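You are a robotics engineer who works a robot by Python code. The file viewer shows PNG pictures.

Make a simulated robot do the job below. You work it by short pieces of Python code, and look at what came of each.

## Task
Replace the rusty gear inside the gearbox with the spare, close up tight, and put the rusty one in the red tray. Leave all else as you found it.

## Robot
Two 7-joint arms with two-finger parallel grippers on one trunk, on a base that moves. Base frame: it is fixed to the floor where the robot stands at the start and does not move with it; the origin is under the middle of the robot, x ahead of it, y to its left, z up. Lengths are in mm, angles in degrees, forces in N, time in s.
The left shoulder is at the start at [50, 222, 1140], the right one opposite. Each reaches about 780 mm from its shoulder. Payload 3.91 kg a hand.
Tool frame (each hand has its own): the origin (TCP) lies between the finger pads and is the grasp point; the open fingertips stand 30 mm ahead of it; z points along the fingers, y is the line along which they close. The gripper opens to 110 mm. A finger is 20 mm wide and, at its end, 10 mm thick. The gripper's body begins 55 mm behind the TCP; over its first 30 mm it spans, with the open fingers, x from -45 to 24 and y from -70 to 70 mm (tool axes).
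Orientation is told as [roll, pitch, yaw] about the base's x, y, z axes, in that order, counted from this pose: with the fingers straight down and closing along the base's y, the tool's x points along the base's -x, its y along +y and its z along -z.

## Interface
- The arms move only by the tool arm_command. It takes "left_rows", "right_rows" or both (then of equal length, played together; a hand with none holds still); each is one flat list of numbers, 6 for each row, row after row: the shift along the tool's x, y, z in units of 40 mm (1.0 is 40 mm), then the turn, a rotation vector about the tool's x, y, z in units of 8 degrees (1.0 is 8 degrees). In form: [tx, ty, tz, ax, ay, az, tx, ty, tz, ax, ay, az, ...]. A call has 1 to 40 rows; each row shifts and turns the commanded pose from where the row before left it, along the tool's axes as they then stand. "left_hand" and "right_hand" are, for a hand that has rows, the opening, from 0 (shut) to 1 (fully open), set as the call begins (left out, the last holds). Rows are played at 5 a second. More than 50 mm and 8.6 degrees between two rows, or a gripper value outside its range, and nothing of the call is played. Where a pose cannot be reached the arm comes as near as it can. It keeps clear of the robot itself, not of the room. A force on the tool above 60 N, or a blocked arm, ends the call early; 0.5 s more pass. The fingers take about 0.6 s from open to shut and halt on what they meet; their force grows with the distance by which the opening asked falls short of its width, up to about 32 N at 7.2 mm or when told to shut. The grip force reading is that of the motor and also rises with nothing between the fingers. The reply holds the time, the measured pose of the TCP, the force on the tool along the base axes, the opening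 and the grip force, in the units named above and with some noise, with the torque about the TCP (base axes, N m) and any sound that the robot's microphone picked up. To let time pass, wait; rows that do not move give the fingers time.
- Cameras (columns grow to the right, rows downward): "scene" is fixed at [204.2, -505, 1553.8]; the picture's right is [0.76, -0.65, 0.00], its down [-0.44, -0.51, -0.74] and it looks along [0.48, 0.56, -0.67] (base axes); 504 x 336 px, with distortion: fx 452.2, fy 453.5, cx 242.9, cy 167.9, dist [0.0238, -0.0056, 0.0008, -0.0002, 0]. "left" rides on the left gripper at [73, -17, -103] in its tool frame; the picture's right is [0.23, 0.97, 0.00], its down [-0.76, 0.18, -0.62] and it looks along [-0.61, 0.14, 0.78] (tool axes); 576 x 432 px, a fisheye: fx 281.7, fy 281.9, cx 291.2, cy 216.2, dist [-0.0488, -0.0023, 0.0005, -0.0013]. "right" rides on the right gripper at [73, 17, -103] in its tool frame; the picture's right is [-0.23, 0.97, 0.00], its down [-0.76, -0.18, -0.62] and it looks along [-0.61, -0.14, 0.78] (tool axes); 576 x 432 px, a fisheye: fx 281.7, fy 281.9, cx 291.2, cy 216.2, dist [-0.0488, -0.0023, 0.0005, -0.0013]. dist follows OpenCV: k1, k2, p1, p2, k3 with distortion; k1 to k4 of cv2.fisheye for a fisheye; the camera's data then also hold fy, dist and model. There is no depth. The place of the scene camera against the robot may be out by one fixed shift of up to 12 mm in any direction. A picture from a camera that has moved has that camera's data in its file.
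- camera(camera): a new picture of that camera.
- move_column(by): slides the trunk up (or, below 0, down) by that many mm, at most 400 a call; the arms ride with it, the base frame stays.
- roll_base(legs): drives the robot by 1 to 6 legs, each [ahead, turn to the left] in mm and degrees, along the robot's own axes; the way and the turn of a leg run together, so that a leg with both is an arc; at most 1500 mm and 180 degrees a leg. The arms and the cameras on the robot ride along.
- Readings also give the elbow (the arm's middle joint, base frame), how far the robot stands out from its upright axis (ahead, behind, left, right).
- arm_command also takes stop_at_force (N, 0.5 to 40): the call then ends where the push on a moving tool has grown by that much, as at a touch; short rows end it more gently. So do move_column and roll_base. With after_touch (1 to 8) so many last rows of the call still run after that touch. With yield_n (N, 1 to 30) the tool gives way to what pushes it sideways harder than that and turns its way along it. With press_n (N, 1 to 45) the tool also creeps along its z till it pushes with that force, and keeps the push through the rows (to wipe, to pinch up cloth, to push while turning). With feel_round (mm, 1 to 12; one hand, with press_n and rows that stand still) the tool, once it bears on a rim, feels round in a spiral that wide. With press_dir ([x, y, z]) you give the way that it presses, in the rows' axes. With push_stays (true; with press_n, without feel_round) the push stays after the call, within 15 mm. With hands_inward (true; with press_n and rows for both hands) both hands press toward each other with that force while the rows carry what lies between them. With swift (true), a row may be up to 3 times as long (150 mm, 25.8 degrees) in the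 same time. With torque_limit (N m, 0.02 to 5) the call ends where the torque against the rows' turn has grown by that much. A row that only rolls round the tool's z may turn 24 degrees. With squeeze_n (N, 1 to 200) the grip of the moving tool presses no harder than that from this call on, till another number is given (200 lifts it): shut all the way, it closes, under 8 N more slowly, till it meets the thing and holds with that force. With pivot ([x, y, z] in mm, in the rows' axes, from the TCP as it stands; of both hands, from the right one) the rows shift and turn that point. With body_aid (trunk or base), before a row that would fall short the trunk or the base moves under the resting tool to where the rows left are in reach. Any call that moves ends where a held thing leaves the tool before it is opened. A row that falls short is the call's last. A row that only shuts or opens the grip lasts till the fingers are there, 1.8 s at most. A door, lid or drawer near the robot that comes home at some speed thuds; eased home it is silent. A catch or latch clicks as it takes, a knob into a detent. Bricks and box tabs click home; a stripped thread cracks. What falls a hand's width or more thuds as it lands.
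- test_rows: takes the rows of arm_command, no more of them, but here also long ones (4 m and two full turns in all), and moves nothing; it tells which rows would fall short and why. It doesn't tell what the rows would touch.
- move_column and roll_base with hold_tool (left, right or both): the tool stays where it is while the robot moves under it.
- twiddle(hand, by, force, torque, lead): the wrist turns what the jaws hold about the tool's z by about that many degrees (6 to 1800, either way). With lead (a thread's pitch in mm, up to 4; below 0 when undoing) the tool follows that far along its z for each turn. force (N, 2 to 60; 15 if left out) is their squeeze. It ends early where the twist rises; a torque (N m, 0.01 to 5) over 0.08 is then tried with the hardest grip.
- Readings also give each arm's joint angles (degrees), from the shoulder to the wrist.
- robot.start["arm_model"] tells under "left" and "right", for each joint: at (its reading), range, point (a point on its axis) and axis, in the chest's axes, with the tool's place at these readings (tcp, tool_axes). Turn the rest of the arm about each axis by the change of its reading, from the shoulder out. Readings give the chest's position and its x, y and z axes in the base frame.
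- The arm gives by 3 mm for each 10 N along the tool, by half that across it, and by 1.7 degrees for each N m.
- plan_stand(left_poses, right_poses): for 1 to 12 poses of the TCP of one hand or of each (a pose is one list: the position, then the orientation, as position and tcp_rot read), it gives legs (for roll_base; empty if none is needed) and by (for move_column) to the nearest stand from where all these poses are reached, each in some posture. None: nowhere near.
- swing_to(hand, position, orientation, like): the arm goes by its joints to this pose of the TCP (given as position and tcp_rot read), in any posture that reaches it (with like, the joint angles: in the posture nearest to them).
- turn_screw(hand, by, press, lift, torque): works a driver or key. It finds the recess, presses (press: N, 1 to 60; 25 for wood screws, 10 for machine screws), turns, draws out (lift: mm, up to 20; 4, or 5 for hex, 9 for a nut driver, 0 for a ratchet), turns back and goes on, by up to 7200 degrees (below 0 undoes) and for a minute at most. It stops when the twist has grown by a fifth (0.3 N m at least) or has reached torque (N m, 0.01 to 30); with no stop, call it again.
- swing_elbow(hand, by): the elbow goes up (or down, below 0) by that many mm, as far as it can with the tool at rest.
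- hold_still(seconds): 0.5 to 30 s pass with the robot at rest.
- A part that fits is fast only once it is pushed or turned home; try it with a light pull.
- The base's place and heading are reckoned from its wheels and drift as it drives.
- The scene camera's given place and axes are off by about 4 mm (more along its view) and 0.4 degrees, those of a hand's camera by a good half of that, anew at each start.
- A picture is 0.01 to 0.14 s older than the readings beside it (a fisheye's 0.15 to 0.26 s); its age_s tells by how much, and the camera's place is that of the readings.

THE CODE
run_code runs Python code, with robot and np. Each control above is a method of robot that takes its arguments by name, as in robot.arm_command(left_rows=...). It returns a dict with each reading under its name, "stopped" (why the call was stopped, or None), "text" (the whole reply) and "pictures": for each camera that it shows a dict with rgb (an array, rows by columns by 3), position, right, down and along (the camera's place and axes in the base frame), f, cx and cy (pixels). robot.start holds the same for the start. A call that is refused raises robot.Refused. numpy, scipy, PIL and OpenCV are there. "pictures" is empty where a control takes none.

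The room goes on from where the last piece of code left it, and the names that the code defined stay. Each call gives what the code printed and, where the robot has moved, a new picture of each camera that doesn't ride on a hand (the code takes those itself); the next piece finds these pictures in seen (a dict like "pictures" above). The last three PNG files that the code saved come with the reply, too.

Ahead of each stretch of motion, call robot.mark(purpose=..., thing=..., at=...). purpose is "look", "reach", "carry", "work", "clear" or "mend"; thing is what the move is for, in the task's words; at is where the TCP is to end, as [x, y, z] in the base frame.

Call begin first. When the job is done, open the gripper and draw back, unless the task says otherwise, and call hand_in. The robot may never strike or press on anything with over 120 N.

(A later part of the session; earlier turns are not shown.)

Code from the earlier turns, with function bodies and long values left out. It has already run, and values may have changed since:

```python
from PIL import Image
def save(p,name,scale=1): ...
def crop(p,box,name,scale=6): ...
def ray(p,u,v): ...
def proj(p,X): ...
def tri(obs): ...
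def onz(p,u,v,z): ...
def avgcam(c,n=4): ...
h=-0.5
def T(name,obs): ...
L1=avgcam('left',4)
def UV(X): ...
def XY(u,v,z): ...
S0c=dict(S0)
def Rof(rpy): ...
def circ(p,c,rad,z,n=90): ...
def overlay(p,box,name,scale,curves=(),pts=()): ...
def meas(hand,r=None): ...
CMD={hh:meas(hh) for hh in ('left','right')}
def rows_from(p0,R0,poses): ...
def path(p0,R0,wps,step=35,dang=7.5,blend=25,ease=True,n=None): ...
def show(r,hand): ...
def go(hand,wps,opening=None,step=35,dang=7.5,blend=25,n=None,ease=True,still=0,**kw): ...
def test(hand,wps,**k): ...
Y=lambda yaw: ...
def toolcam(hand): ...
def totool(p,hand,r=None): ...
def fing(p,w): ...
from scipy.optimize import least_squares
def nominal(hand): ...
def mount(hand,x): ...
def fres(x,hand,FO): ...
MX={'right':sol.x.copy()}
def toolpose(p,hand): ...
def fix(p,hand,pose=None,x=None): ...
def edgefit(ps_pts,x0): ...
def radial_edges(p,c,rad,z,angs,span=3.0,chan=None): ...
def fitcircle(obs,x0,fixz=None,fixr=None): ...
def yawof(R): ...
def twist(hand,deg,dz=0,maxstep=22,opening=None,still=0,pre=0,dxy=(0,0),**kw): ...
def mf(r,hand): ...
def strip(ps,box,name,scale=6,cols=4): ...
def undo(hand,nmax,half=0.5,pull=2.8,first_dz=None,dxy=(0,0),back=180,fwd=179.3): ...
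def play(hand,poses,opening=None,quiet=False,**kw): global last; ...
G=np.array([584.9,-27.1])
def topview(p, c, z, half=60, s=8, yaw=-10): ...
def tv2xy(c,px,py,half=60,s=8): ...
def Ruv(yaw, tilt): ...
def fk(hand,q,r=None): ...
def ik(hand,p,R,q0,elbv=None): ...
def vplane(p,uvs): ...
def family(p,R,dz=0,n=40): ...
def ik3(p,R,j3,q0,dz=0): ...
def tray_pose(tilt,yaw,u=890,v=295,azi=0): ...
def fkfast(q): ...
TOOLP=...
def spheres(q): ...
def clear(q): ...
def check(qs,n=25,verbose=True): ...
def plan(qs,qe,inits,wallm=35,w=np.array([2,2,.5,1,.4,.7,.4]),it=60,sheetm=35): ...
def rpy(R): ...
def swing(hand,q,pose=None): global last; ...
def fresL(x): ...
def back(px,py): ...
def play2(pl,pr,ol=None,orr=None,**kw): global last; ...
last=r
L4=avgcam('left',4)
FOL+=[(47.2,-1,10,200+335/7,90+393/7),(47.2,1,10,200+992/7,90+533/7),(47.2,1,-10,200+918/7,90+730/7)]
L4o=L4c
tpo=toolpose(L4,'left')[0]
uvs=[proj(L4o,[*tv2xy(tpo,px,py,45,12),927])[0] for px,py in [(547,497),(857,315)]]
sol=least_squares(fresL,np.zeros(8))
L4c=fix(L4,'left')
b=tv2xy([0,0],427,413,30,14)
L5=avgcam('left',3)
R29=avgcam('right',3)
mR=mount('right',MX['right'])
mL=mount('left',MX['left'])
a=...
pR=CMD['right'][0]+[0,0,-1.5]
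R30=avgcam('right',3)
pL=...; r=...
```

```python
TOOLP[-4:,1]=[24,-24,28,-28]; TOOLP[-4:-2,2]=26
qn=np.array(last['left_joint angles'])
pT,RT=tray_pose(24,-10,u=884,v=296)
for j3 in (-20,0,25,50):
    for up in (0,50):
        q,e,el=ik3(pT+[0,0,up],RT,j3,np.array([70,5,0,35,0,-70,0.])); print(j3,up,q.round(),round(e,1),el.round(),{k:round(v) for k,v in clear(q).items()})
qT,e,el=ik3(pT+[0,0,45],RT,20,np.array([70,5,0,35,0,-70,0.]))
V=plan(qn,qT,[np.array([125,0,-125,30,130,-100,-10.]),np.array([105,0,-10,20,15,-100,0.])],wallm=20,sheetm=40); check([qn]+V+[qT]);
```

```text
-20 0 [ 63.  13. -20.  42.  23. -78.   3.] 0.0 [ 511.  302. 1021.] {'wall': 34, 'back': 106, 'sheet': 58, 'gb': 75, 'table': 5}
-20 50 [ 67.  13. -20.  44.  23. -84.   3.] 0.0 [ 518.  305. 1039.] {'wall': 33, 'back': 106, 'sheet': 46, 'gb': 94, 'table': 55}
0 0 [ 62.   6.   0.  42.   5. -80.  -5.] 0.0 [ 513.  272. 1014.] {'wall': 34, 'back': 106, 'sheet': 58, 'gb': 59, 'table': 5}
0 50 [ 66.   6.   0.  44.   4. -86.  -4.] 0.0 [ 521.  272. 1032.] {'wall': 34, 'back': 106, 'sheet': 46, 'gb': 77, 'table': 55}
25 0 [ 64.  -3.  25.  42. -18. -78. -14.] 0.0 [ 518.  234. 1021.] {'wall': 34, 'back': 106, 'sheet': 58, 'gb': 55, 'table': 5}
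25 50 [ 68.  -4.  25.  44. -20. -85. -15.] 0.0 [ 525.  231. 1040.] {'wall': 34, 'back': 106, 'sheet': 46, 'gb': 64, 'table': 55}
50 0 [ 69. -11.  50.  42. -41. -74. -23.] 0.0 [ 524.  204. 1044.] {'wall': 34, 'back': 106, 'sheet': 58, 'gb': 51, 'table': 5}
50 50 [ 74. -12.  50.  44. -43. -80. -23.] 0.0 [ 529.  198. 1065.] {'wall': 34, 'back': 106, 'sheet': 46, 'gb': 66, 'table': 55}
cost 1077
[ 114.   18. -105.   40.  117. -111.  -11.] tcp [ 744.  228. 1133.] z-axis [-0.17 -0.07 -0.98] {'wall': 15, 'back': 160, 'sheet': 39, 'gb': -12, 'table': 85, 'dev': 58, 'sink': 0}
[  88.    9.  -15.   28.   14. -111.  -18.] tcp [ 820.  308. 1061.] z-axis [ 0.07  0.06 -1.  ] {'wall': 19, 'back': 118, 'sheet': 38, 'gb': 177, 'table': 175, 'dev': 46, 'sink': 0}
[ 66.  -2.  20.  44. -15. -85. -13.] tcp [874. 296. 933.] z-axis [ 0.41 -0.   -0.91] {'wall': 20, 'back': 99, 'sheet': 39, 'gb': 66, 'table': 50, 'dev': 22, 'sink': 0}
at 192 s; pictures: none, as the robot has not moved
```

```python
def clear(q):
    C,r,p,R=spheres(q)
    if HOLD: 
        t=np.radians(np.arange(0,360,45)); C=np.vstack([C,np.stack([15*np.cos(t),15*np.sin(t),np.full(8,32.)],1)@R.T+p]); r=np.concatenate([r,np.full(8,3.)])
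    A=np.array([672,848.]); B=np.array([828,1112.]); d=(B-A)/np.linalg.norm(B-A); L=np.linalg.norm(B-A)
    s=np.clip((C[:,[0,2]]-A)@d,0,L); N=A+s[:,None]*d
    sheet=np.sqrt(((C[:,[0,2]]-N)**2).sum(1)+np.maximum(C[:,1]-177,0)**2)-r
    cyl=lambda u,v,rad,top:(np.hypot(np.maximum(np.hypot(C[:,0]-u,C[:,1]-v)-rad,0),np.maximum(C[:,2]-top,0))-r).min()
    return dict(wall=(405-C[:,1]-r).min(),back=(1003-C[:,0]-r).min(),sheet=sheet.min(),gb=min(cyl(581,74,48,926),cyl(464,177,75,892)),stud=min(cyl(581,142,3,946),cyl(581,6,3,946)),table=(C[:,2]-r-847).min())
HOLD=True
print({k:round(v) for k,v in clear(qn).items()})
pT,RT=tray_pose(24,-10,u=886,v=290)
qT,e,el=ik3(pT+[0,0,45],RT,20,np.array([70,5,0,35,0,-70,0.]))
for V in ([np.array([122,0,-110,24,125,-108,-15.]),np.array([97,3,10,20,-5,-108,-15.])],
          [np.array([124,2,-100,26,115,-108,-15.]),np.array([92,5,10,20,-8,-106,-15.])],
          [np.array([124,3,-90,26,105,-108,-15.]),np.array([92,3,20,22,-15,-106,-15.])],
          [np.array([122,3,-80,24,90,-108,-15.])],[np.array([122,8,-60,24,65,-108,-15.])]):
    check([qn]+V+[qT],n=60); print()
```

```text
{'wall': 15, 'back': 351, 'sheet': 107, 'gb': 6, 'stud': 13, 'table': 85}
[ 122.    0. -110.   24.  125. -108.  -15.] tcp [ 753.  117. 1214.] z-axis [ 0.03 -0.08 -1.  ] {'wall': 15, 'back': 167, 'sheet': 45, 'gb': 6, 'stud': 13, 'table': 85, 'dev': 51, 'sink': 0}
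[  97.    3.   10.   20.   -5. -108.  -15.] tcp [ 830.  276. 1117.] z-axis [ 0.16 -0.09 -0.98] {'wall': 40, 'back': 118, 'sheet': 28, 'gb': 216, 'stud': 209, 'table': 231, 'dev': 41, 'sink': 0}
[ 67.  -3.  20.  43. -15. -84. -12.] tcp [876. 290. 933.] z-axis [ 0.41 -0.   -0.91] {'wall': 40, 'back': 97, 'sheet': 30, 'gb': 78, 'stud': 73, 'table': 48, 'dev': 15, 'sink': 0}

[ 124.    2. -100.   26.  115. -108.  -15.] tcp [ 751.  121. 1248.] z-axis [ 0.12 -0.09 -0.99] {'wall': 15, 'back': 174, 'sheet': 55, 'gb': 6, 'stud': 13, 'table': 85, 'dev': 59, 'sink': 0}
[  92.    5.   10.   20.   -8. -106.  -15.] tcp [ 830.  306. 1065.] z-axis [ 0.11 -0.03 -0.99] {'wall': 17, 'back': 113, 'sheet': 28, 'gb': 203, 'stud': 191, 'table': 180, 'dev': 45, 'sink': 0}
[ 67.  -3.  20.  43. -15. -84. -12.] tcp [876. 290. 933.] z-axis [ 0.41 -0.   -0.91] {'wall': 17, 'back': 97, 'sheet': 40, 'gb': 78, 'stud': 73, 'table': 48, 'dev': 11, 'sink': 0}

[ 124.    3.  -90.   26.  105. -108.  -15.] tcp [ 755.  126. 1270.] z-axis [ 0.2  -0.1  -0.97] {'wall': 15, 'back': 176, 'sheet': 61, 'gb': 6, 'stud': 13, 'table': 85, 'dev': 68, 'sink': 0}
[  92.    3.   20.   22.  -15. -106.  -15.] tcp [ 833.  295. 1071.] z-axis [ 0.13 -0.09 -0.99] {'wall': 21, 'back': 114, 'sheet': 35, 'gb': 202, 'stud': 187, 'table': 185, 'dev': 45, 'sink': 0}
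[ 67.  -3.  20.  43. -15. -84. -12.] tcp [876. 290. 933.] z-axis [ 0.41 -0.   -0.91] {'wall': 21, 'back': 97, 'sheet': 41, 'gb': 78, 'stud': 73, 'table': 48, 'dev': 7, 'sink': 0}

[ 122.    3.  -80.   24.   90. -108.  -15.] tcp [ 771.  147. 1275.] z-axis [ 0.27 -0.05 -0.96] {'wall': 15, 'back': 167, 'sheet': 60, 'gb': 6, 'stud': 13, 'table': 85, 'dev': 85, 'sink': 0}
[ 67.  -3.  20.  43. -15. -84. -12.] tcp [876. 290. 933.] z-axis [ 0.41 -0.   -0.91] {'wall': 40, 'back': 76, 'sheet': 0, 'gb': 78, 'stud': 73, 'table': 48, 'dev': 82, 'sink': 0}

[ 122.    8.  -60.   24.   65. -108.  -15.] tcp [ 782.  218. 1321.] z-axis [ 0.43 -0.02 -0.9 ] {'wall': 15, 'back': 174, 'sheet': 70, 'gb': 6, 'stud': 13, 'table': 85, 'dev': 135, 'sink': 0}
[ 67.  -3.  20.  43. -15. -84. -12.] tcp [876. 290. 933.] z-axis [ 0.41 -0.   -0.91] {'wall': 40, 'back': 78, 'sheet': -2, 'gb': 78, 'stud': 73, 'table': 48, 'dev': 73, 'sink': 0}
at 192 s; pictures: none, as the robot has not moved
```

```python
for z,u,tl in ((1130,830,14),(1160,822,16),(1180,815,18)):
    qV2,e,el=ik3(XY(u,289,z),Ruv(-10,tl),25,np.array([97,3,10,20,-5,-108,-15.])); print(qV2.round(),round(e,1),el.round())
qV2,e,el=ik3(XY(826,289,1160),Ruv(-10,18),25,np.array([97,3,10,20,-5,-108,-15.])); print(qV2.round(),e)
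V1=np.array([123,1,-108,24,122,-108,-15.])
check([qn,V1,qV2,qT],n=60)
V1b=np.array([121.5,3,-95,26,110,-109,-12.]); check([qn,V1b,qV2],n=60);
```

```text
[  93.   -3.   25.   34.  -27. -110.  -12.] 0.0 [ 539.  238. 1170.]
[  95.   -3.   25.   37.  -27. -112.  -13.] 0.0 [ 538.  235. 1179.]
[  95.   -4.   25.   41.  -28. -114.  -14.] 0.0 [ 537.  230. 1182.]
[  94.   -4.   25.   39.  -27. -111.  -14.] 3.546035663840593e-13
[ 123.    1. -108.   24.  122. -108.  -15.] tcp [ 755.  127. 1227.] z-axis [ 0.07 -0.08 -0.99] {'wall': 15, 'back': 168, 'sheet': 47, 'gb': 6, 'stud': 13, 'table': 85, 'dev': 55, 'sink': 0}
[  94.   -4.   25.   39.  -27. -111.  -14.] tcp [ 826.  289. 1160.] z-axis [ 0.31 -0.   -0.95] {'wall': 41, 'back': 136, 'sheet': 67, 'gb': 206, 'stud': 181, 'table': 250, 'dev': 56, 'sink': 0}
[ 67.  -3.  20.  43. -15. -84. -12.] tcp [876. 290. 933.] z-axis [ 0.41 -0.   -0.91] {'wall': 39, 'back': 97, 'sheet': 38, 'gb': 78, 'stud': 73, 'table': 48, 'dev': 13, 'sink': 0}
[ 122.    3.  -95.   26.  110. -109.  -12.] tcp [ 756.  129. 1237.] z-axis [ 0.1  -0.09 -0.99] {'wall': 15, 'back': 170, 'sheet': 55, 'gb': 6, 'stud': 13, 'table': 85, 'dev': 61, 'sink': 0}
[  94.   -4.   25.   39.  -27. -111.  -14.] tcp [ 826.  289. 1160.] z-axis [ 0.31 -0.   -0.95] {'wall': 41, 'back': 138, 'sheet': 69, 'gb': 206, 'stud': 181, 'table': 250, 'dev': 53, 'sink': 0}
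at 192 s; pictures: none, as the robot has not moved
```

```python
robot.mark(purpose='carry',thing='rusty gear',at=list(pT))
r=swing('left',V1b)
qn=np.array(last['left_joint angles']); cs=check([qn,qV2],n=40)
if not r['stopped'] and cs[0]['wall']>30 and cs[0]['sheet']>30:
    r=swing('left',qV2,(XY(826,289,1160),Ruv(-10,18)))
L8=avgcam('left',3); L8c=fix(L8,'left'); save(L8,'left.png',2)
test('left',[(pT+[0,0,25],RT),(pT+[0,0,-15],RT)])
```

```text
left t 195.9 p [765.7, -4.6, 1235.8] rot [-0.5, -7.9, -48.5] F [1.2, 0.5, 0.2] M [0.0, 0.03, -0.05] open 32.5 gf 32.2 stop None
   q [120.5, 3.0, -90.0, 25.7, 105.3, -110.4, -12.1] elbow uv [ 502.  235. 1286.] cmd err [-1.2 -0.6 -0.9]
   chest [194.7, -15.7, 1136.2] [610.0, 293.0, 293.0, 507.0]
[  94.   -4.   25.   39.  -27. -111.  -14.] tcp [ 826.  289. 1160.] z-axis [ 0.31  0.   -0.95] {'wall': 41, 'back': 138, 'sheet': 69, 'gb': 206, 'stud': 181, 'table': 250, 'dev': 51, 'sink': 0}
Traceback (most recent call last):
  File "code55", line 6, in <module>
    r=swing('left',qV2,(XY(826,289,1160),Ruv(-10,18)))
  File "code44", line 9, in swing
    r=robot.swing_to(hand=hand,position=[float(x) for x in p],orientation=[float(x) for x in rpy(R)],like=[float(x) for x in q]); last=r
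Refused: it found no way there; nothing moved
at 196 s; pictures: scene
```

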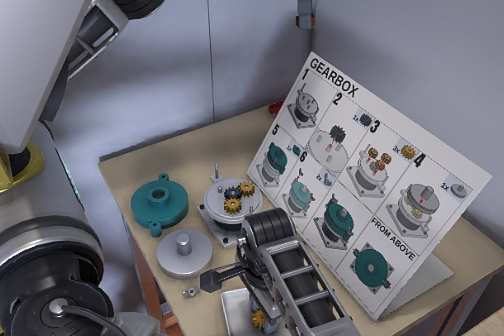

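```python
qn=np.array(last['left_joint angles'])
for u,v,z,tl,j3 in ((835,275,1165,24,20),(835,255,1175,26,10),(825,240,1190,28,0)):
    q,e,el=ik3(XY(u,v,z),Ruv(-10,tl),j3,qV2); cs=check([qn,q],n=40)
    if e<.5 and cs[0]['wall']>30 and cs[0]['sheet']>30:
        try:
            r=swing('left',q,(XY(u,v,z),Ruv(-10,tl))); break
        except robot.Refused as ex: print('refused',ex)
L8=avgcam('left',3); L8c=fix(L8,'left'); save(L8,'left.png',2)
```

```text
[  90.   -5.   20.   46.  -21. -110.  -12.] tcp [ 835.  275. 1165.] z-axis [ 0.41  0.   -0.91] {'wall': 55, 'back': 135, 'sheet': 61, 'gb': 187, 'stud': 161, 'table': 241, 'dev': 50, 'sink': 0}
refused it found no way there; nothing moved
[  89.   -3.   10.   48.  -11. -111.   -6.] tcp [ 835.  255. 1175.] z-axis [ 0.44  0.   -0.9 ] {'wall': 75, 'back': 137, 'sheet': 53, 'gb': 184, 'stud': 158, 'table': 236, 'dev': 44, 'sink': 0}
left t 199.4 p [865.3, 106.2, 1175.3] rot [0.3, -26.0, -10.1] F [-0.4, 0.0, -0.5] M [0.02, 0.0, 0.02] open 32.5 gf 31.7 stop None
   q [89.0, -2.6, 8.6, 48.5, -9.6, -111.1, -5.5] elbow uv [ 542.  233. 1150.] cmd err [-1.3  0.1  0.3]
   chest [194.7, -15.5, 1135.9] [663.0, 293.0, 293.0, 507.0]
at 199 s; pictures: scene, left.png
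```

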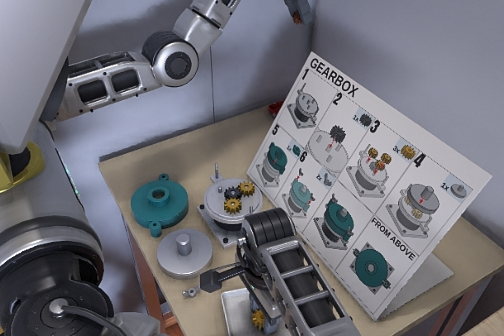

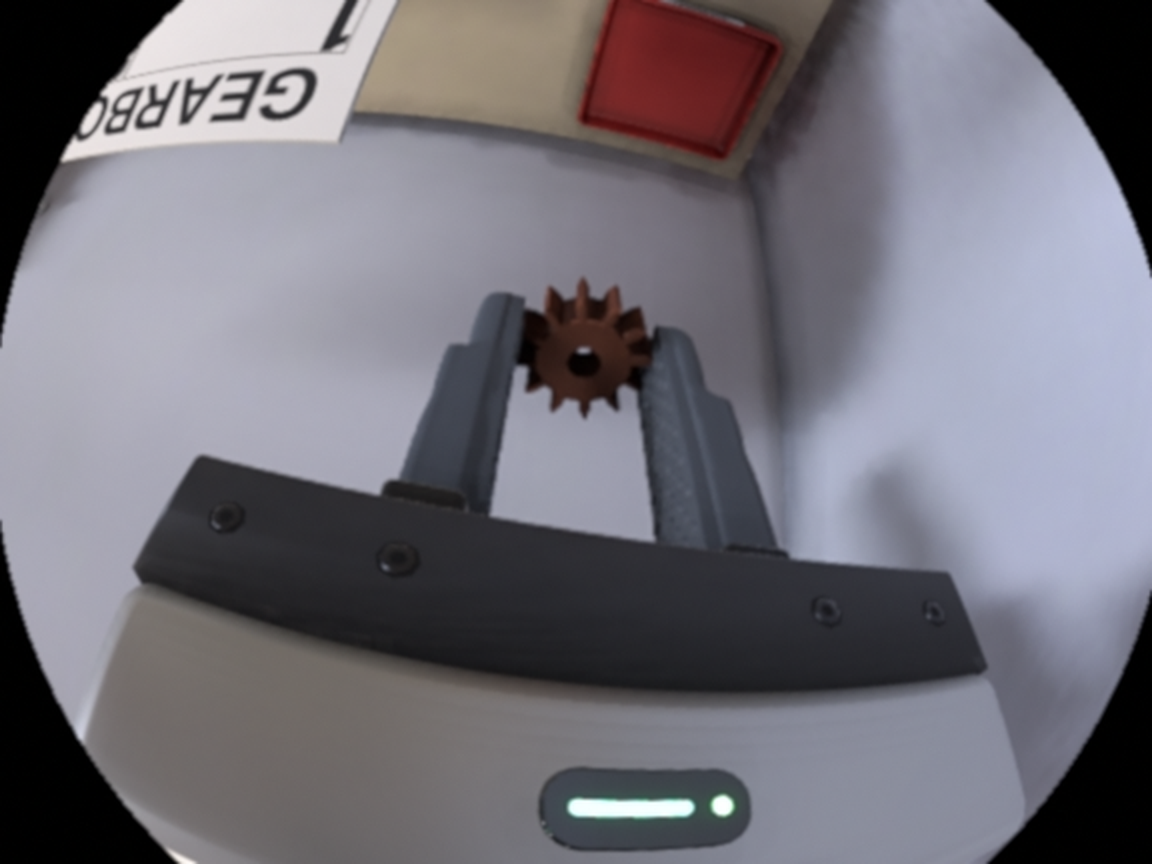

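```python
X=T('sheet corner',[(L8c,339/2,141.5/2),(S0c,240+360/5,40+57/5)]); print(UV(X))
L1c=fix(L1,'left')
for a,b in [((781,41),(684,350)),((724,158),(645,459)),((580,121),(523,437)),((735,179),(655,472))]:
    print(UV(onz(L8c,a[0]/2,a[1]/2,868)).round(),UV(tri([(L8c,a[0]/2,a[1]/2),(L1c,b[0]/2,b[1]/2)])[0]).round())
o,d=vplane(L8c,[(762/2,270/2),(782/2,420/2)]); o=UV([*o,0]); d=UV([*d,0]); print(o+d*(1005-o[0])/d[0])
pT,RT=tray_pose(23,-10,u=888,v=290)
wpT=[(XY(858,289,1105),Ruv(-10,24)),(pT+[0,0,18],RT)]
test('left',wpT+[(pT+[0,0,-12],RT)])
q=np.array(last['left_joint angles'])
for p,R in path(*CMD['left'],wpT,blend=30):
    q,e,el=ik3(p,R,0,q); print(UV(p).round(),q.round(),round(e,1),{k:round(v) for k,v in clear(q).items()})
```

```text
sheet corner [ 840.5   28.4 1110.5] [1.1, 1.1]
[ 822.79255683  173.86894503 1110.54165522]
[840. 360. 868.] [843. 363. 856.]
[955. 361. 868.] [950. 359. 876.]
[956. 248. 868.] [951. 248. 876.]
[972. 378. 868.] [976. 380. 861.]
[1005.          410.21451437    0.        ]
11 every row is in reach
[ 838.  259. 1166.] [  88.    2.    0.   48.    1. -110.   -1.] 0.0 {'wall': 71, 'back': 135, 'sheet': 57, 'gb': 187, 'stud': 162, 'table': 230}
[ 845.  269. 1146.] [  86.    3.    0.   47.    2. -108.   -2.] 0.0 {'wall': 61, 'back': 128, 'sheet': 62, 'gb': 179, 'stud': 157, 'table': 221}
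[ 853.  281. 1119.] [  84.    4.    0.   45.    2. -105.   -3.] 0.0 {'wall': 49, 'back': 120, 'sheet': 58, 'gb': 169, 'stud': 152, 'table': 211}
[ 859.  288. 1091.] [  81.    5.    0.   45.    3. -102.   -4.] 0.0 {'wall': 42, 'back': 114, 'sheet': 44, 'gb': 156, 'stud': 143, 'table': 196}
[ 863.  289. 1061.] [  77.    5.    0.   46.    3. -100.   -4.] 0.0 {'wall': 41, 'back': 111, 'sheet': 38, 'gb': 137, 'stud': 129, 'table': 176}
[ 866.  289. 1031.] [ 74.   5.   0.  47.   3. -97.  -4.] 0.0 {'wall': 41, 'back': 108, 'sheet': 39, 'gb': 119, 'stud': 117, 'table': 145}
[ 869.  290. 1000.] [ 71.   5.   0.  47.   4. -94.  -4.] 0.0 {'wall': 40, 'back': 105, 'sheet': 43, 'gb': 104, 'stud': 108, 'table': 115}
[872. 290. 970.] [ 69.   5.   0.  45.   4. -91.  -4.] 0.0 {'wall': 40, 'back': 102, 'sheet': 38, 'gb': 92, 'stud': 101, 'table': 85}
[875. 290. 940.] [ 67.   5.   0.  43.   4. -86.  -4.] 0.0 {'wall': 40, 'back': 98, 'sheet': 40, 'gb': 82, 'stud': 97, 'table': 54}
[878. 290. 917.] [ 66.   5.   0.  40.   4. -83.  -4.] 0.0 {'wall': 40, 'back': 96, 'sheet': 46, 'gb': 77, 'stud': 95, 'table': 31}
[879. 290. 906.] [ 66.   5.   0.  38.   4. -81.  -4.] 0.0 {'wall': 40, 'back': 95, 'sheet': 50, 'gb': 76, 'stud': 94, 'table': 21}
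at 199 s; pictures: scene
```

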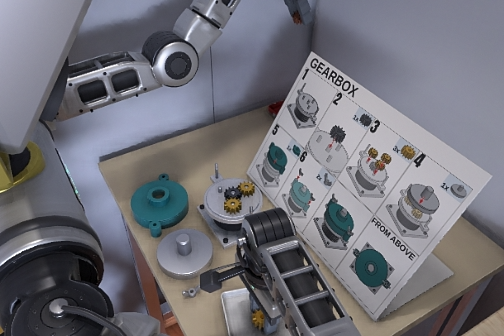

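```python
robot.mark(purpose='carry',thing='rusty gear',at=list(pT))
r=go('left',wpT,blend=30,step=30); print(r['stands out'])
if not r['stopped']:
    L9=avgcam('left',2); save(L9,'a.png',2)
    r=go('left',[(pT+[0,0,-10],RT)],n=11,ease=False,stop_at_force=3); print(r['stands out'])
    L10=avgcam('left',2); save(L10,'left.png',2)
```

```text
left t 202.3 p [913.8, 133.5, 906.6] rot [-0.1, -23.3, -9.9] F [-0.5, -0.4, -1.5] M [-0.02, -0.04, -0.04] open 32.5 gf 32.5 stop None
   q [65.0, 1.2, 10.7, 40.3, -6.1, -81.7, -8.2] elbow uv [ 520.  255. 1028.] cmd err [-1.8  0.5  0.5]
    ["left joints allow a turn about the tool's z of: [180.0, -190.0]"]
[705.0, 293.0, 325.0, 507.0]
left t 204.6 p [914.8, 132.9, 890.2] rot [-0.1, -23.5, -9.8] F [-0.6, -0.6, -0.1] M [-0.02, 0.03, 0.02] open 32.5 gf 31.9 stop stopped in row 9 (left hand): the force on the tool changed by as much as was asked; the commanded pose now lies on the row's line, as far along as the tool got
   q [63.9, 1.2, 10.8, 39.2, -5.9, -79.3, -8.2] elbow uv [ 518.  253. 1022.] cmd err [-0.8 -0.1  0. ]
    ["left joints allow a turn about the tool's z of: [180.0, -190.0]", "stopped in row 9 (left hand): the force on the tool changed by as much as was asked; the commanded pose now lies on the row's line, as far along as the tool got"]
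[706.0, 293.0, 324.0, 507.0]
at 205 s; pictures: scene, a.png, left.png
```

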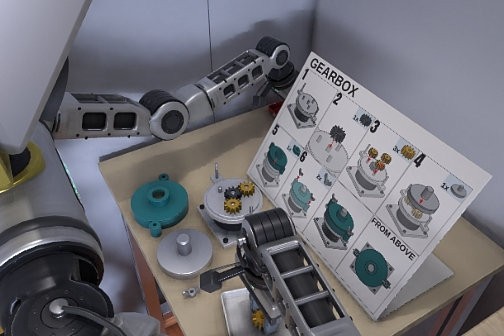

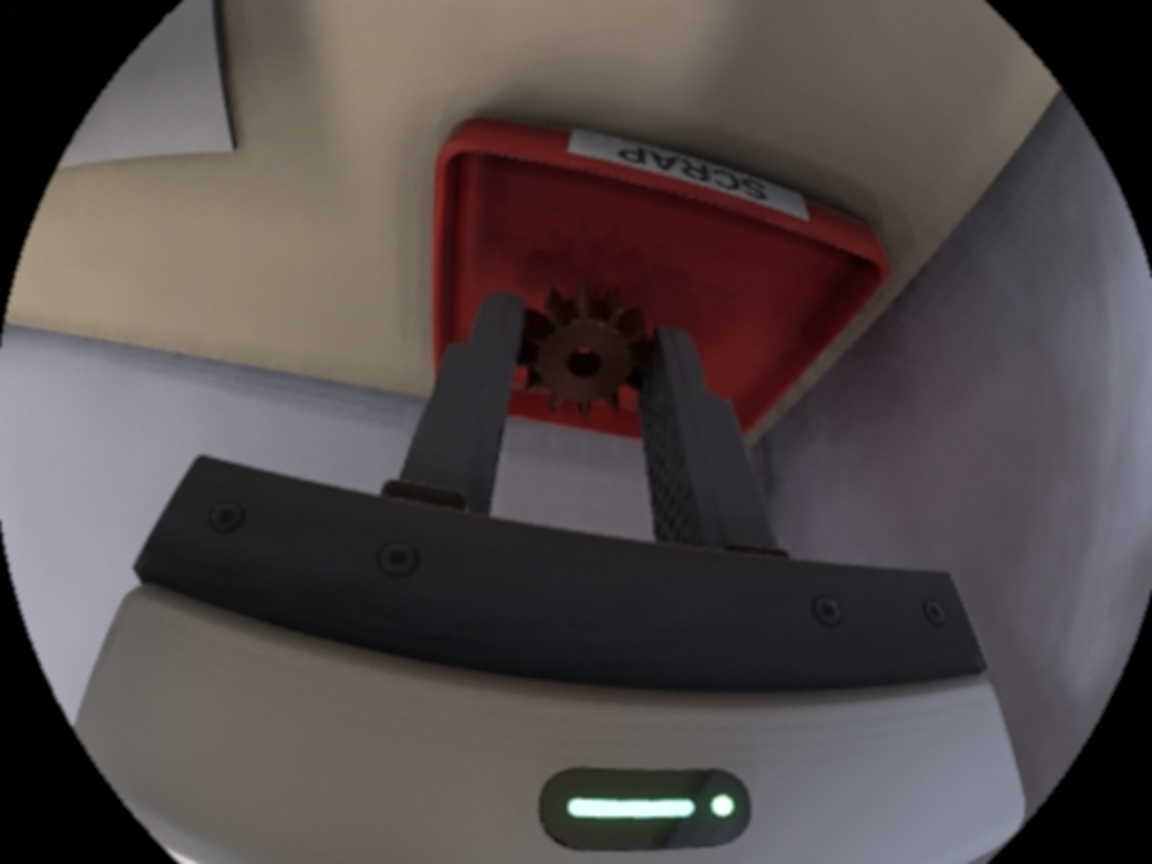

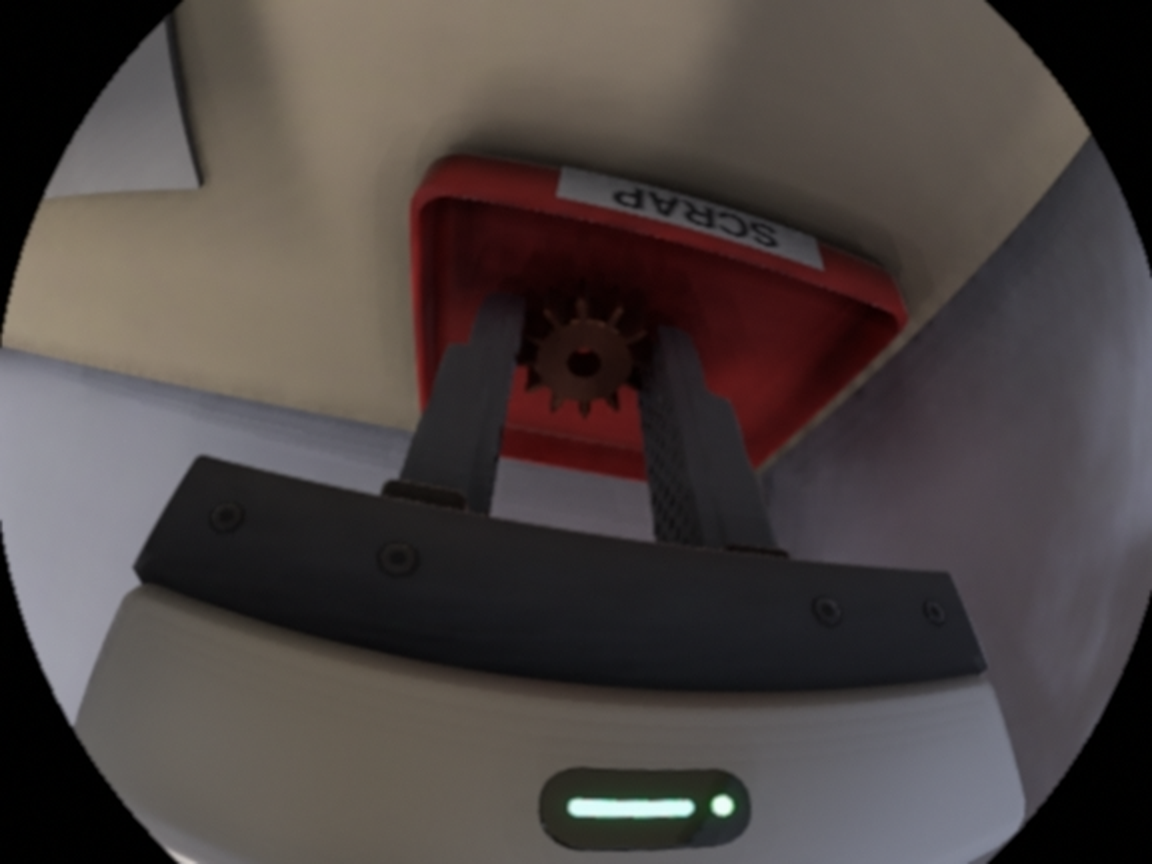

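```python
robot.mark(purpose='clear',thing='rusty gear',at=list(XY(835,258,1175)))
r=play('left',[CMD['left']]*2,opening=43)
L11=avgcam('left',2); crop(L11,(180,60,480,260),'a.png',4)
p,R=CMD['left']
r=go('left',[(p+[0,0,40],None),(XY(858,289,1105),Ruv(-10,24)),(XY(835,258,1175),Ruv(-10,27))],blend=30,step=35); print(r['stands out'])
L12=avgcam('left',2); save(L12,'left.png',2)
HOLD=False
qn=np.array(last['left_joint angles']); qP=np.array([136,0,10,22,-10,-104,-5.]); check([qn,qP]); print(fkfast(qP)[2].round())
```

```text
left t 205.1 p [914.6, 133.0, 890.3] rot [0.2, -23.0, -9.9] F [0.1, -0.7, -0.3] M [-0.04, 0.02, -0.02] open 43.7 gf 0.0 stop None
   q [64.2, 1.2, 10.5, 38.6, -6.2, -79.5, -7.9] elbow uv [ 521.  251. 1023.] cmd err [-1.  -0.   0.1]
    ['left_mean force: [0.03, 0.15, 0.21]', 'right_mean force: [0.1, 0.11, -0.32]', "left joints allow a turn about the tool's z of: [180.0, -190.0]"]
left t 207.7 p [865.5, 107.5, 1175.5] rot [0.1, -27.0, -9.8] F [0.5, -0.2, 0.7] M [0.01, 0.02, -0.01] open 43.7 gf 0.1 stop None
   q [87.9, -2.0, 7.1, 50.8, -7.6, -111.2, -4.7] elbow uv [ 541.  235. 1144.] cmd err [-1.6 -1.6  0.5]
    ["left joints allow a turn about the tool's z of: [190.0, -190.0]"]
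[663.0, 293.0, 293.0, 507.0]
[ 136.    0.   10.   22.  -10. -104.   -5.] tcp [ 716.  263. 1510.] z-axis [ 0.81  0.   -0.59] {'wall': 67, 'back': 145, 'sheet': 60, 'gb': 182, 'stud': 155, 'table': 231, 'dev': 31, 'sink': 0}
[[ 243.  177. 1136.]
 [ 243.  241. 1136.]
 [ 305.  241. 1200.]
 [ 435.  246. 1364.]
 [ 489.  249. 1441.]
 [ 563.  262. 1622.]
 [ 607.  262. 1590.]]
at 208 s; pictures: scene, a.png, left.png
```

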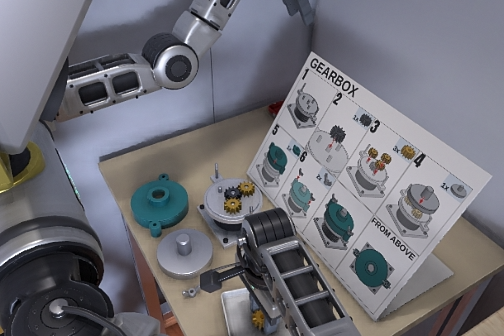

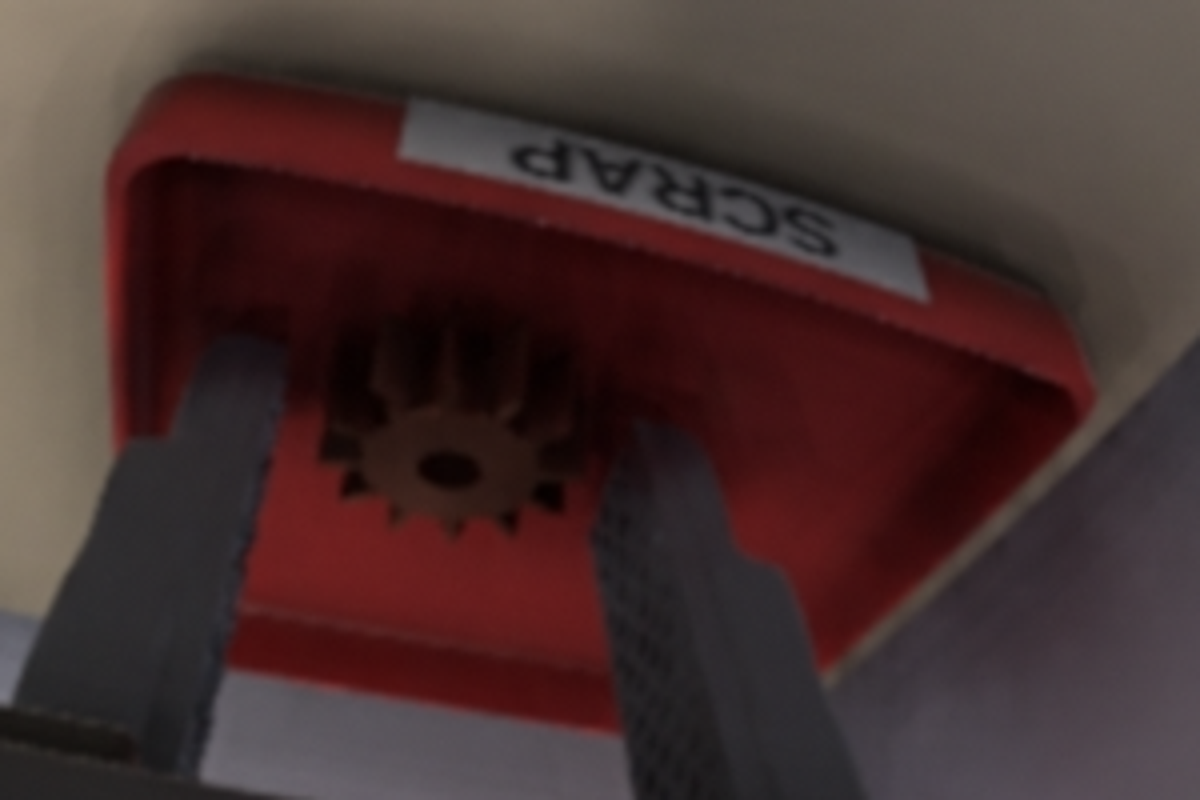

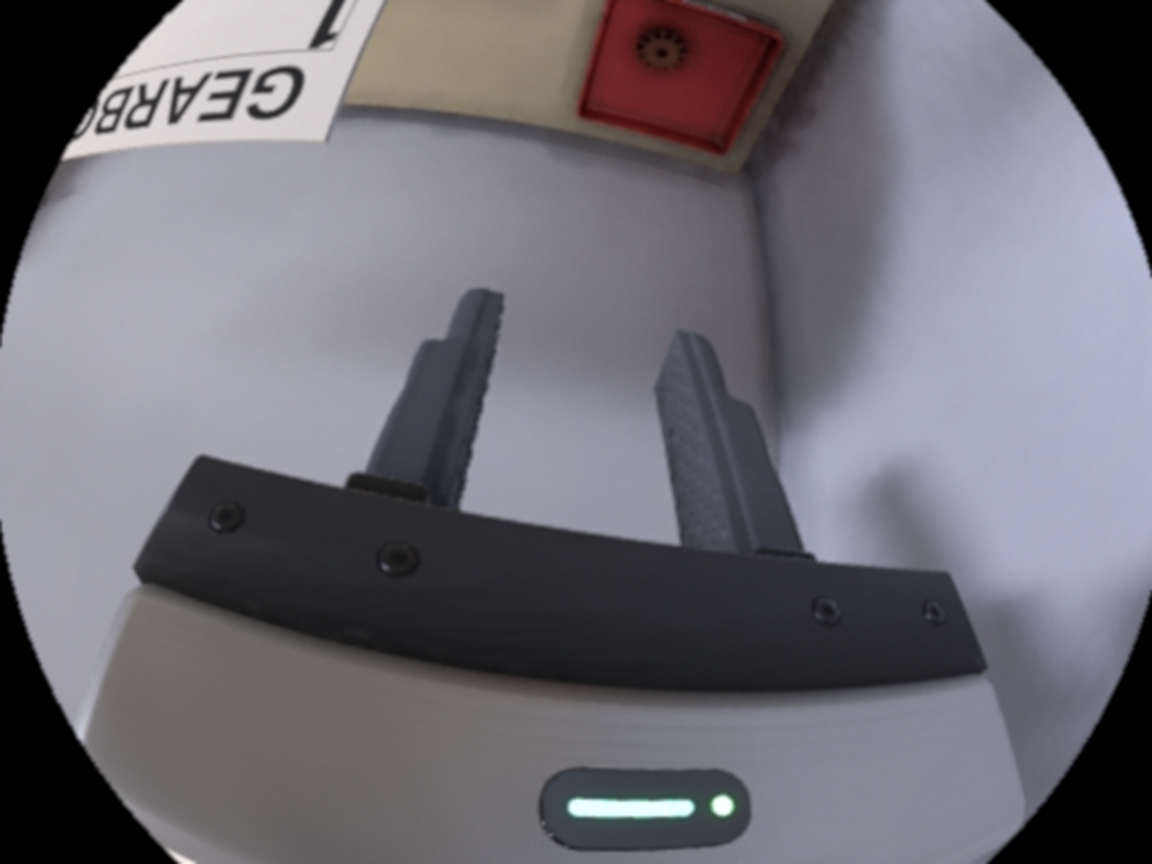

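```python
qP=np.array([134,-2,8,24,-8,-104,-5.]); check([qn,qP])
robot.mark(purpose='clear',thing='rusty gear',at=list(fk('left',qP)[0]))
r=swing('left',qP)
for z in (18,19,20):
    a=onz(mR,200+537/6+h,90+534/6+h,z); w=np.linalg.norm(onz(mR,200+397/6+h,90+534/6+h,z)-onz(mR,200+679/6+h,90+534/6+h,z)); print('R',a.round(1),w.round(2))
gt=onz(mR,200+537/6+h,90+534/6+h,19.0)
PIN=np.array([574.6,0.7]); cmdoff=np.array([0.8,1.6])
xy=PIN+cmdoff-(Y(-70)@gt)[:2]
p=CMD['right'][0]
robot.mark(purpose='carry',thing='spare gear',at=[*xy,944])
r=go('right',[(p+[0,0,115],Y(-20)),([*xy,1005],Y(-68)),([*xy,985],Y(-70))],blend=45,still=1)
R31=avgcam('right',4); R31c=fix(R31,'right'); print(toolpose(R31,'right')[0])
crop(R31,(190,60,400,250),'a.png',6)
Image.fromarray(topview(R31c,G,926,60,10)).save('b.png')
```

```text
[ 134.   -2.    8.   24.   -8. -104.   -5.] tcp [ 724.  240. 1504.] z-axis [ 0.81 -0.   -0.59] {'wall': 74, 'back': 145, 'sheet': 60, 'gb': 182, 'stud': 155, 'table': 231, 'dev': 29, 'sink': 0}
left t 209.8 p [753.7, 110.5, 1504.1] rot [4.2, -53.6, -15.5] F [-0.3, 0.0, -0.6] M [-0.02, -0.02, 0.0] open 43.7 gf 0.0 stop None
   q [135.0, -1.3, 5.8, 22.3, -5.5, -103.6, -4.4] elbow uv [ 440.  236. 1358.] cmd err [-0.6  0.2  0.4]
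   chest [194.6, -15.7, 1135.9] [560.0, 293.0, 293.0, 507.0]
R [ 2.5  0.1 18. ] 23.45
R [ 1.9 -0.1 19. ] 23.64
R [ 1.3 -0.2 20. ] 23.84
right t 213.2 p [575.6, -1.8, 985.4] rot [0.1, -0.1, -70.0] F [0.0, 0.9, -1.5] M [0.04, 0.01, -0.02] open 32.5 gf 32.2 stop None
   q [97.1, 1.4, -89.6, 89.9, -83.0, 90.6, -30.9] elbow uv [ 545. -189. 1174.] cmd err [-0.5 -2.4  0.4]
    ["right joints allow a turn about the tool's z of: [230.0, -140.0]"]
[577.03649181  -1.9905363  985.2569128 ]
at 213 s; pictures: scene, a.png, b.png
```

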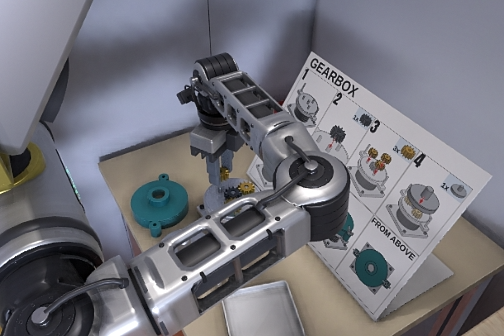

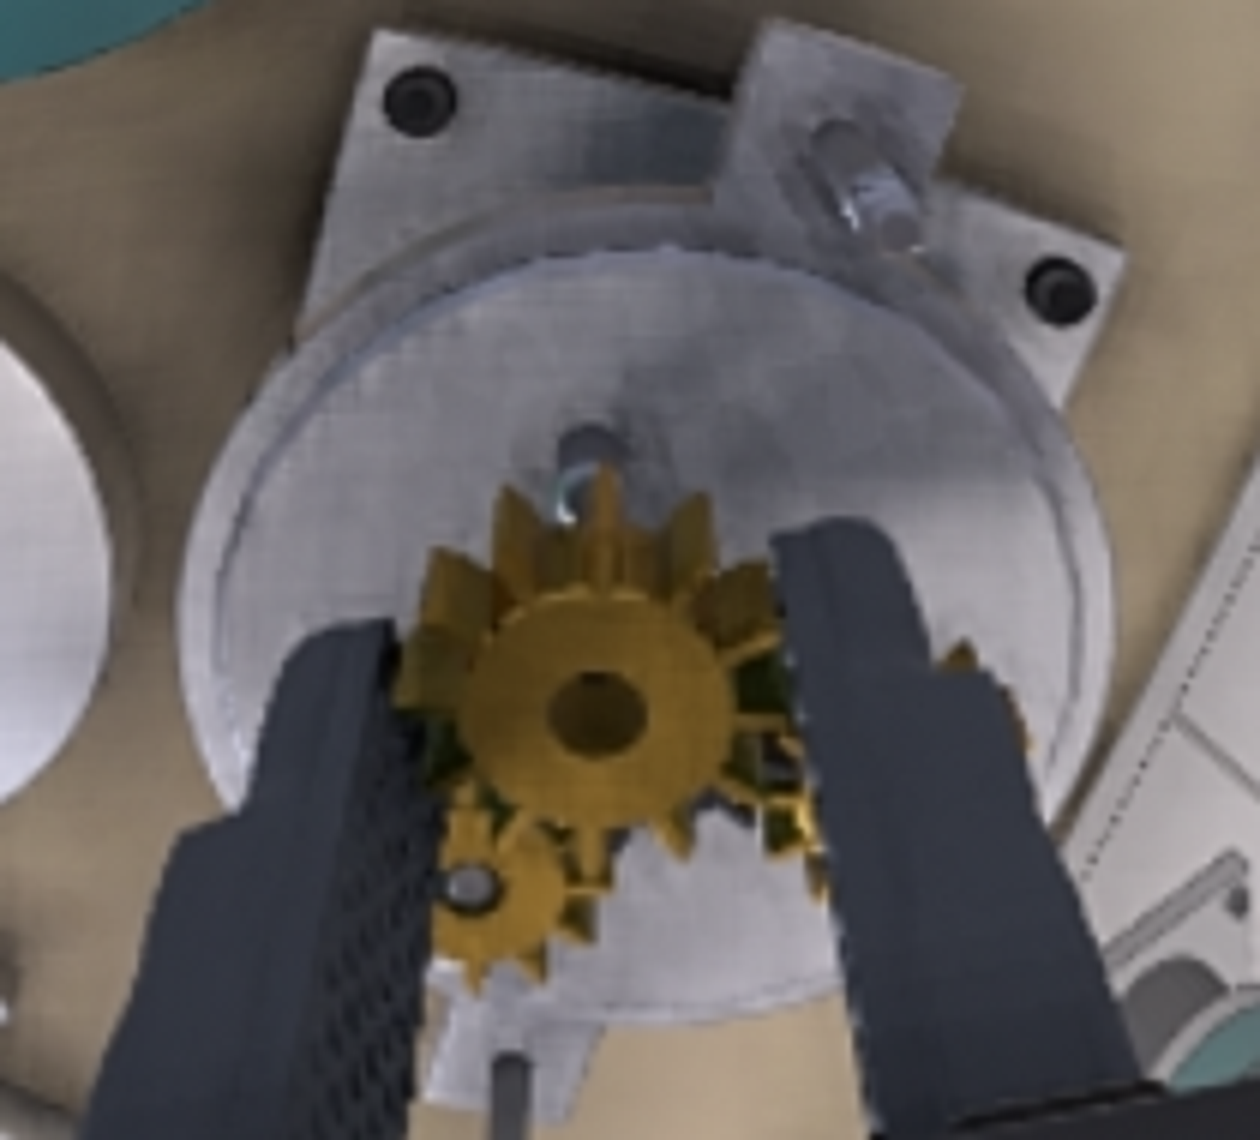

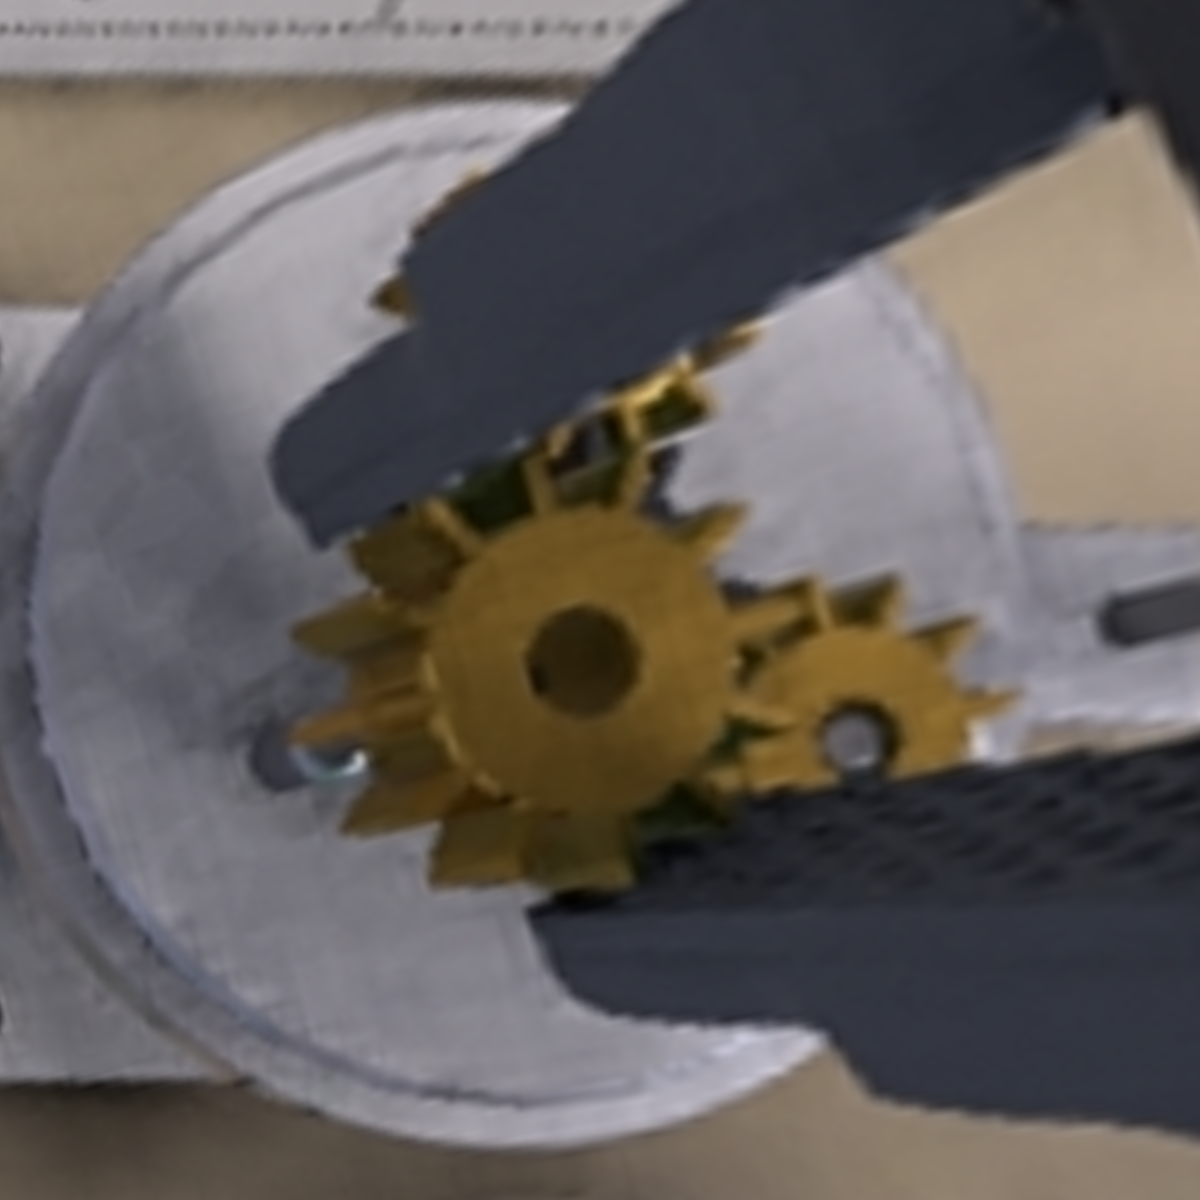

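```python
tp,TR=toolpose(R31,'right')
for z in (906,908,910):
    a=onz(R31c,190+838/6+h,60+146/6+h,z); b=onz(R31c,190+513/6+h,60+1068/6+h,z); print(z,np.linalg.norm(a-b).round(1),((a+b)/2).round(1))
for z in (924,926,928):
    a=onz(R31c,190+588/6+h,60+503/6+h,z-1); b=onz(R31c,190+470/6+h,60+886/6+h,z); print(z,np.linalg.norm(a-b).round(1),a.round(1),b.round(1))
for z in (909,911,913): print(z,onz(R31c,190+592/6+h,60+452/6+h,z).round(1))
gt=onz(mR,190+597/6+h,60+713/6+h,18.7); print(gt,tp+TR@gt)
tgt=CMD['right'][0]+[-0.8,1.1,-23]
robot.mark(purpose='carry',thing='spare gear',at=list(tgt+[0,0,-17]))
r=go('right',[(tgt,None)],n=4,still=1)
R32=avgcam('right',4); R32c=fix(R32,'right'); tp,TR=toolpose(R32,'right'); print(tp)
crop(R32,(190,60,400,260),'a.png',6)
Image.fromarray(topview(R32c,tp+TR@gt,926,70,8)).save('b.png')
```

```text
906 138.4 [586.3 -28.9 906. ]
908 136.9 [586.1 -27.8 908. ]
910 135.4 [585.9 -26.7 910. ]
924 51.9 [575.3   0.  923. ] [566.4 -51.1 924. ]
926 51.2 [5.753e+02 9.000e-01 9.250e+02] [566.5 -49.6 926. ]
928 50.6 [575.2   1.8 927. ] [566.5 -48.1 928. ]
909 [5.757e+02 4.000e-01 9.090e+02]
911 [575.6   1.2 911. ]
913 [575.5   2.  913. ]
[2.13981083e+00 3.40252935e-03 1.87000000e+01] [5.76354075e+02 1.46224377e-02 9.66554441e+02]
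right t 214.2 p [576.2, -0.1, 962.8] rot [0.0, -0.1, -69.9] F [-0.4, -0.1, -0.5] M [0.0, 0.0, 0.0] open 32.5 gf 31.4 stop None
   q [94.9, 1.0, -91.6, 90.0, -85.2, 88.5, -30.6] elbow uv [ 541. -187. 1158.] cmd err [ 0.9 -1.8  0.8]
    ["right joints allow a turn about the tool's z of: [200.0, -140.0]"]
[ 5.76637679e+02 -4.82523034e-01  9.61731909e+02]
at 214 s; pictures: scene, a.png, b.png
```

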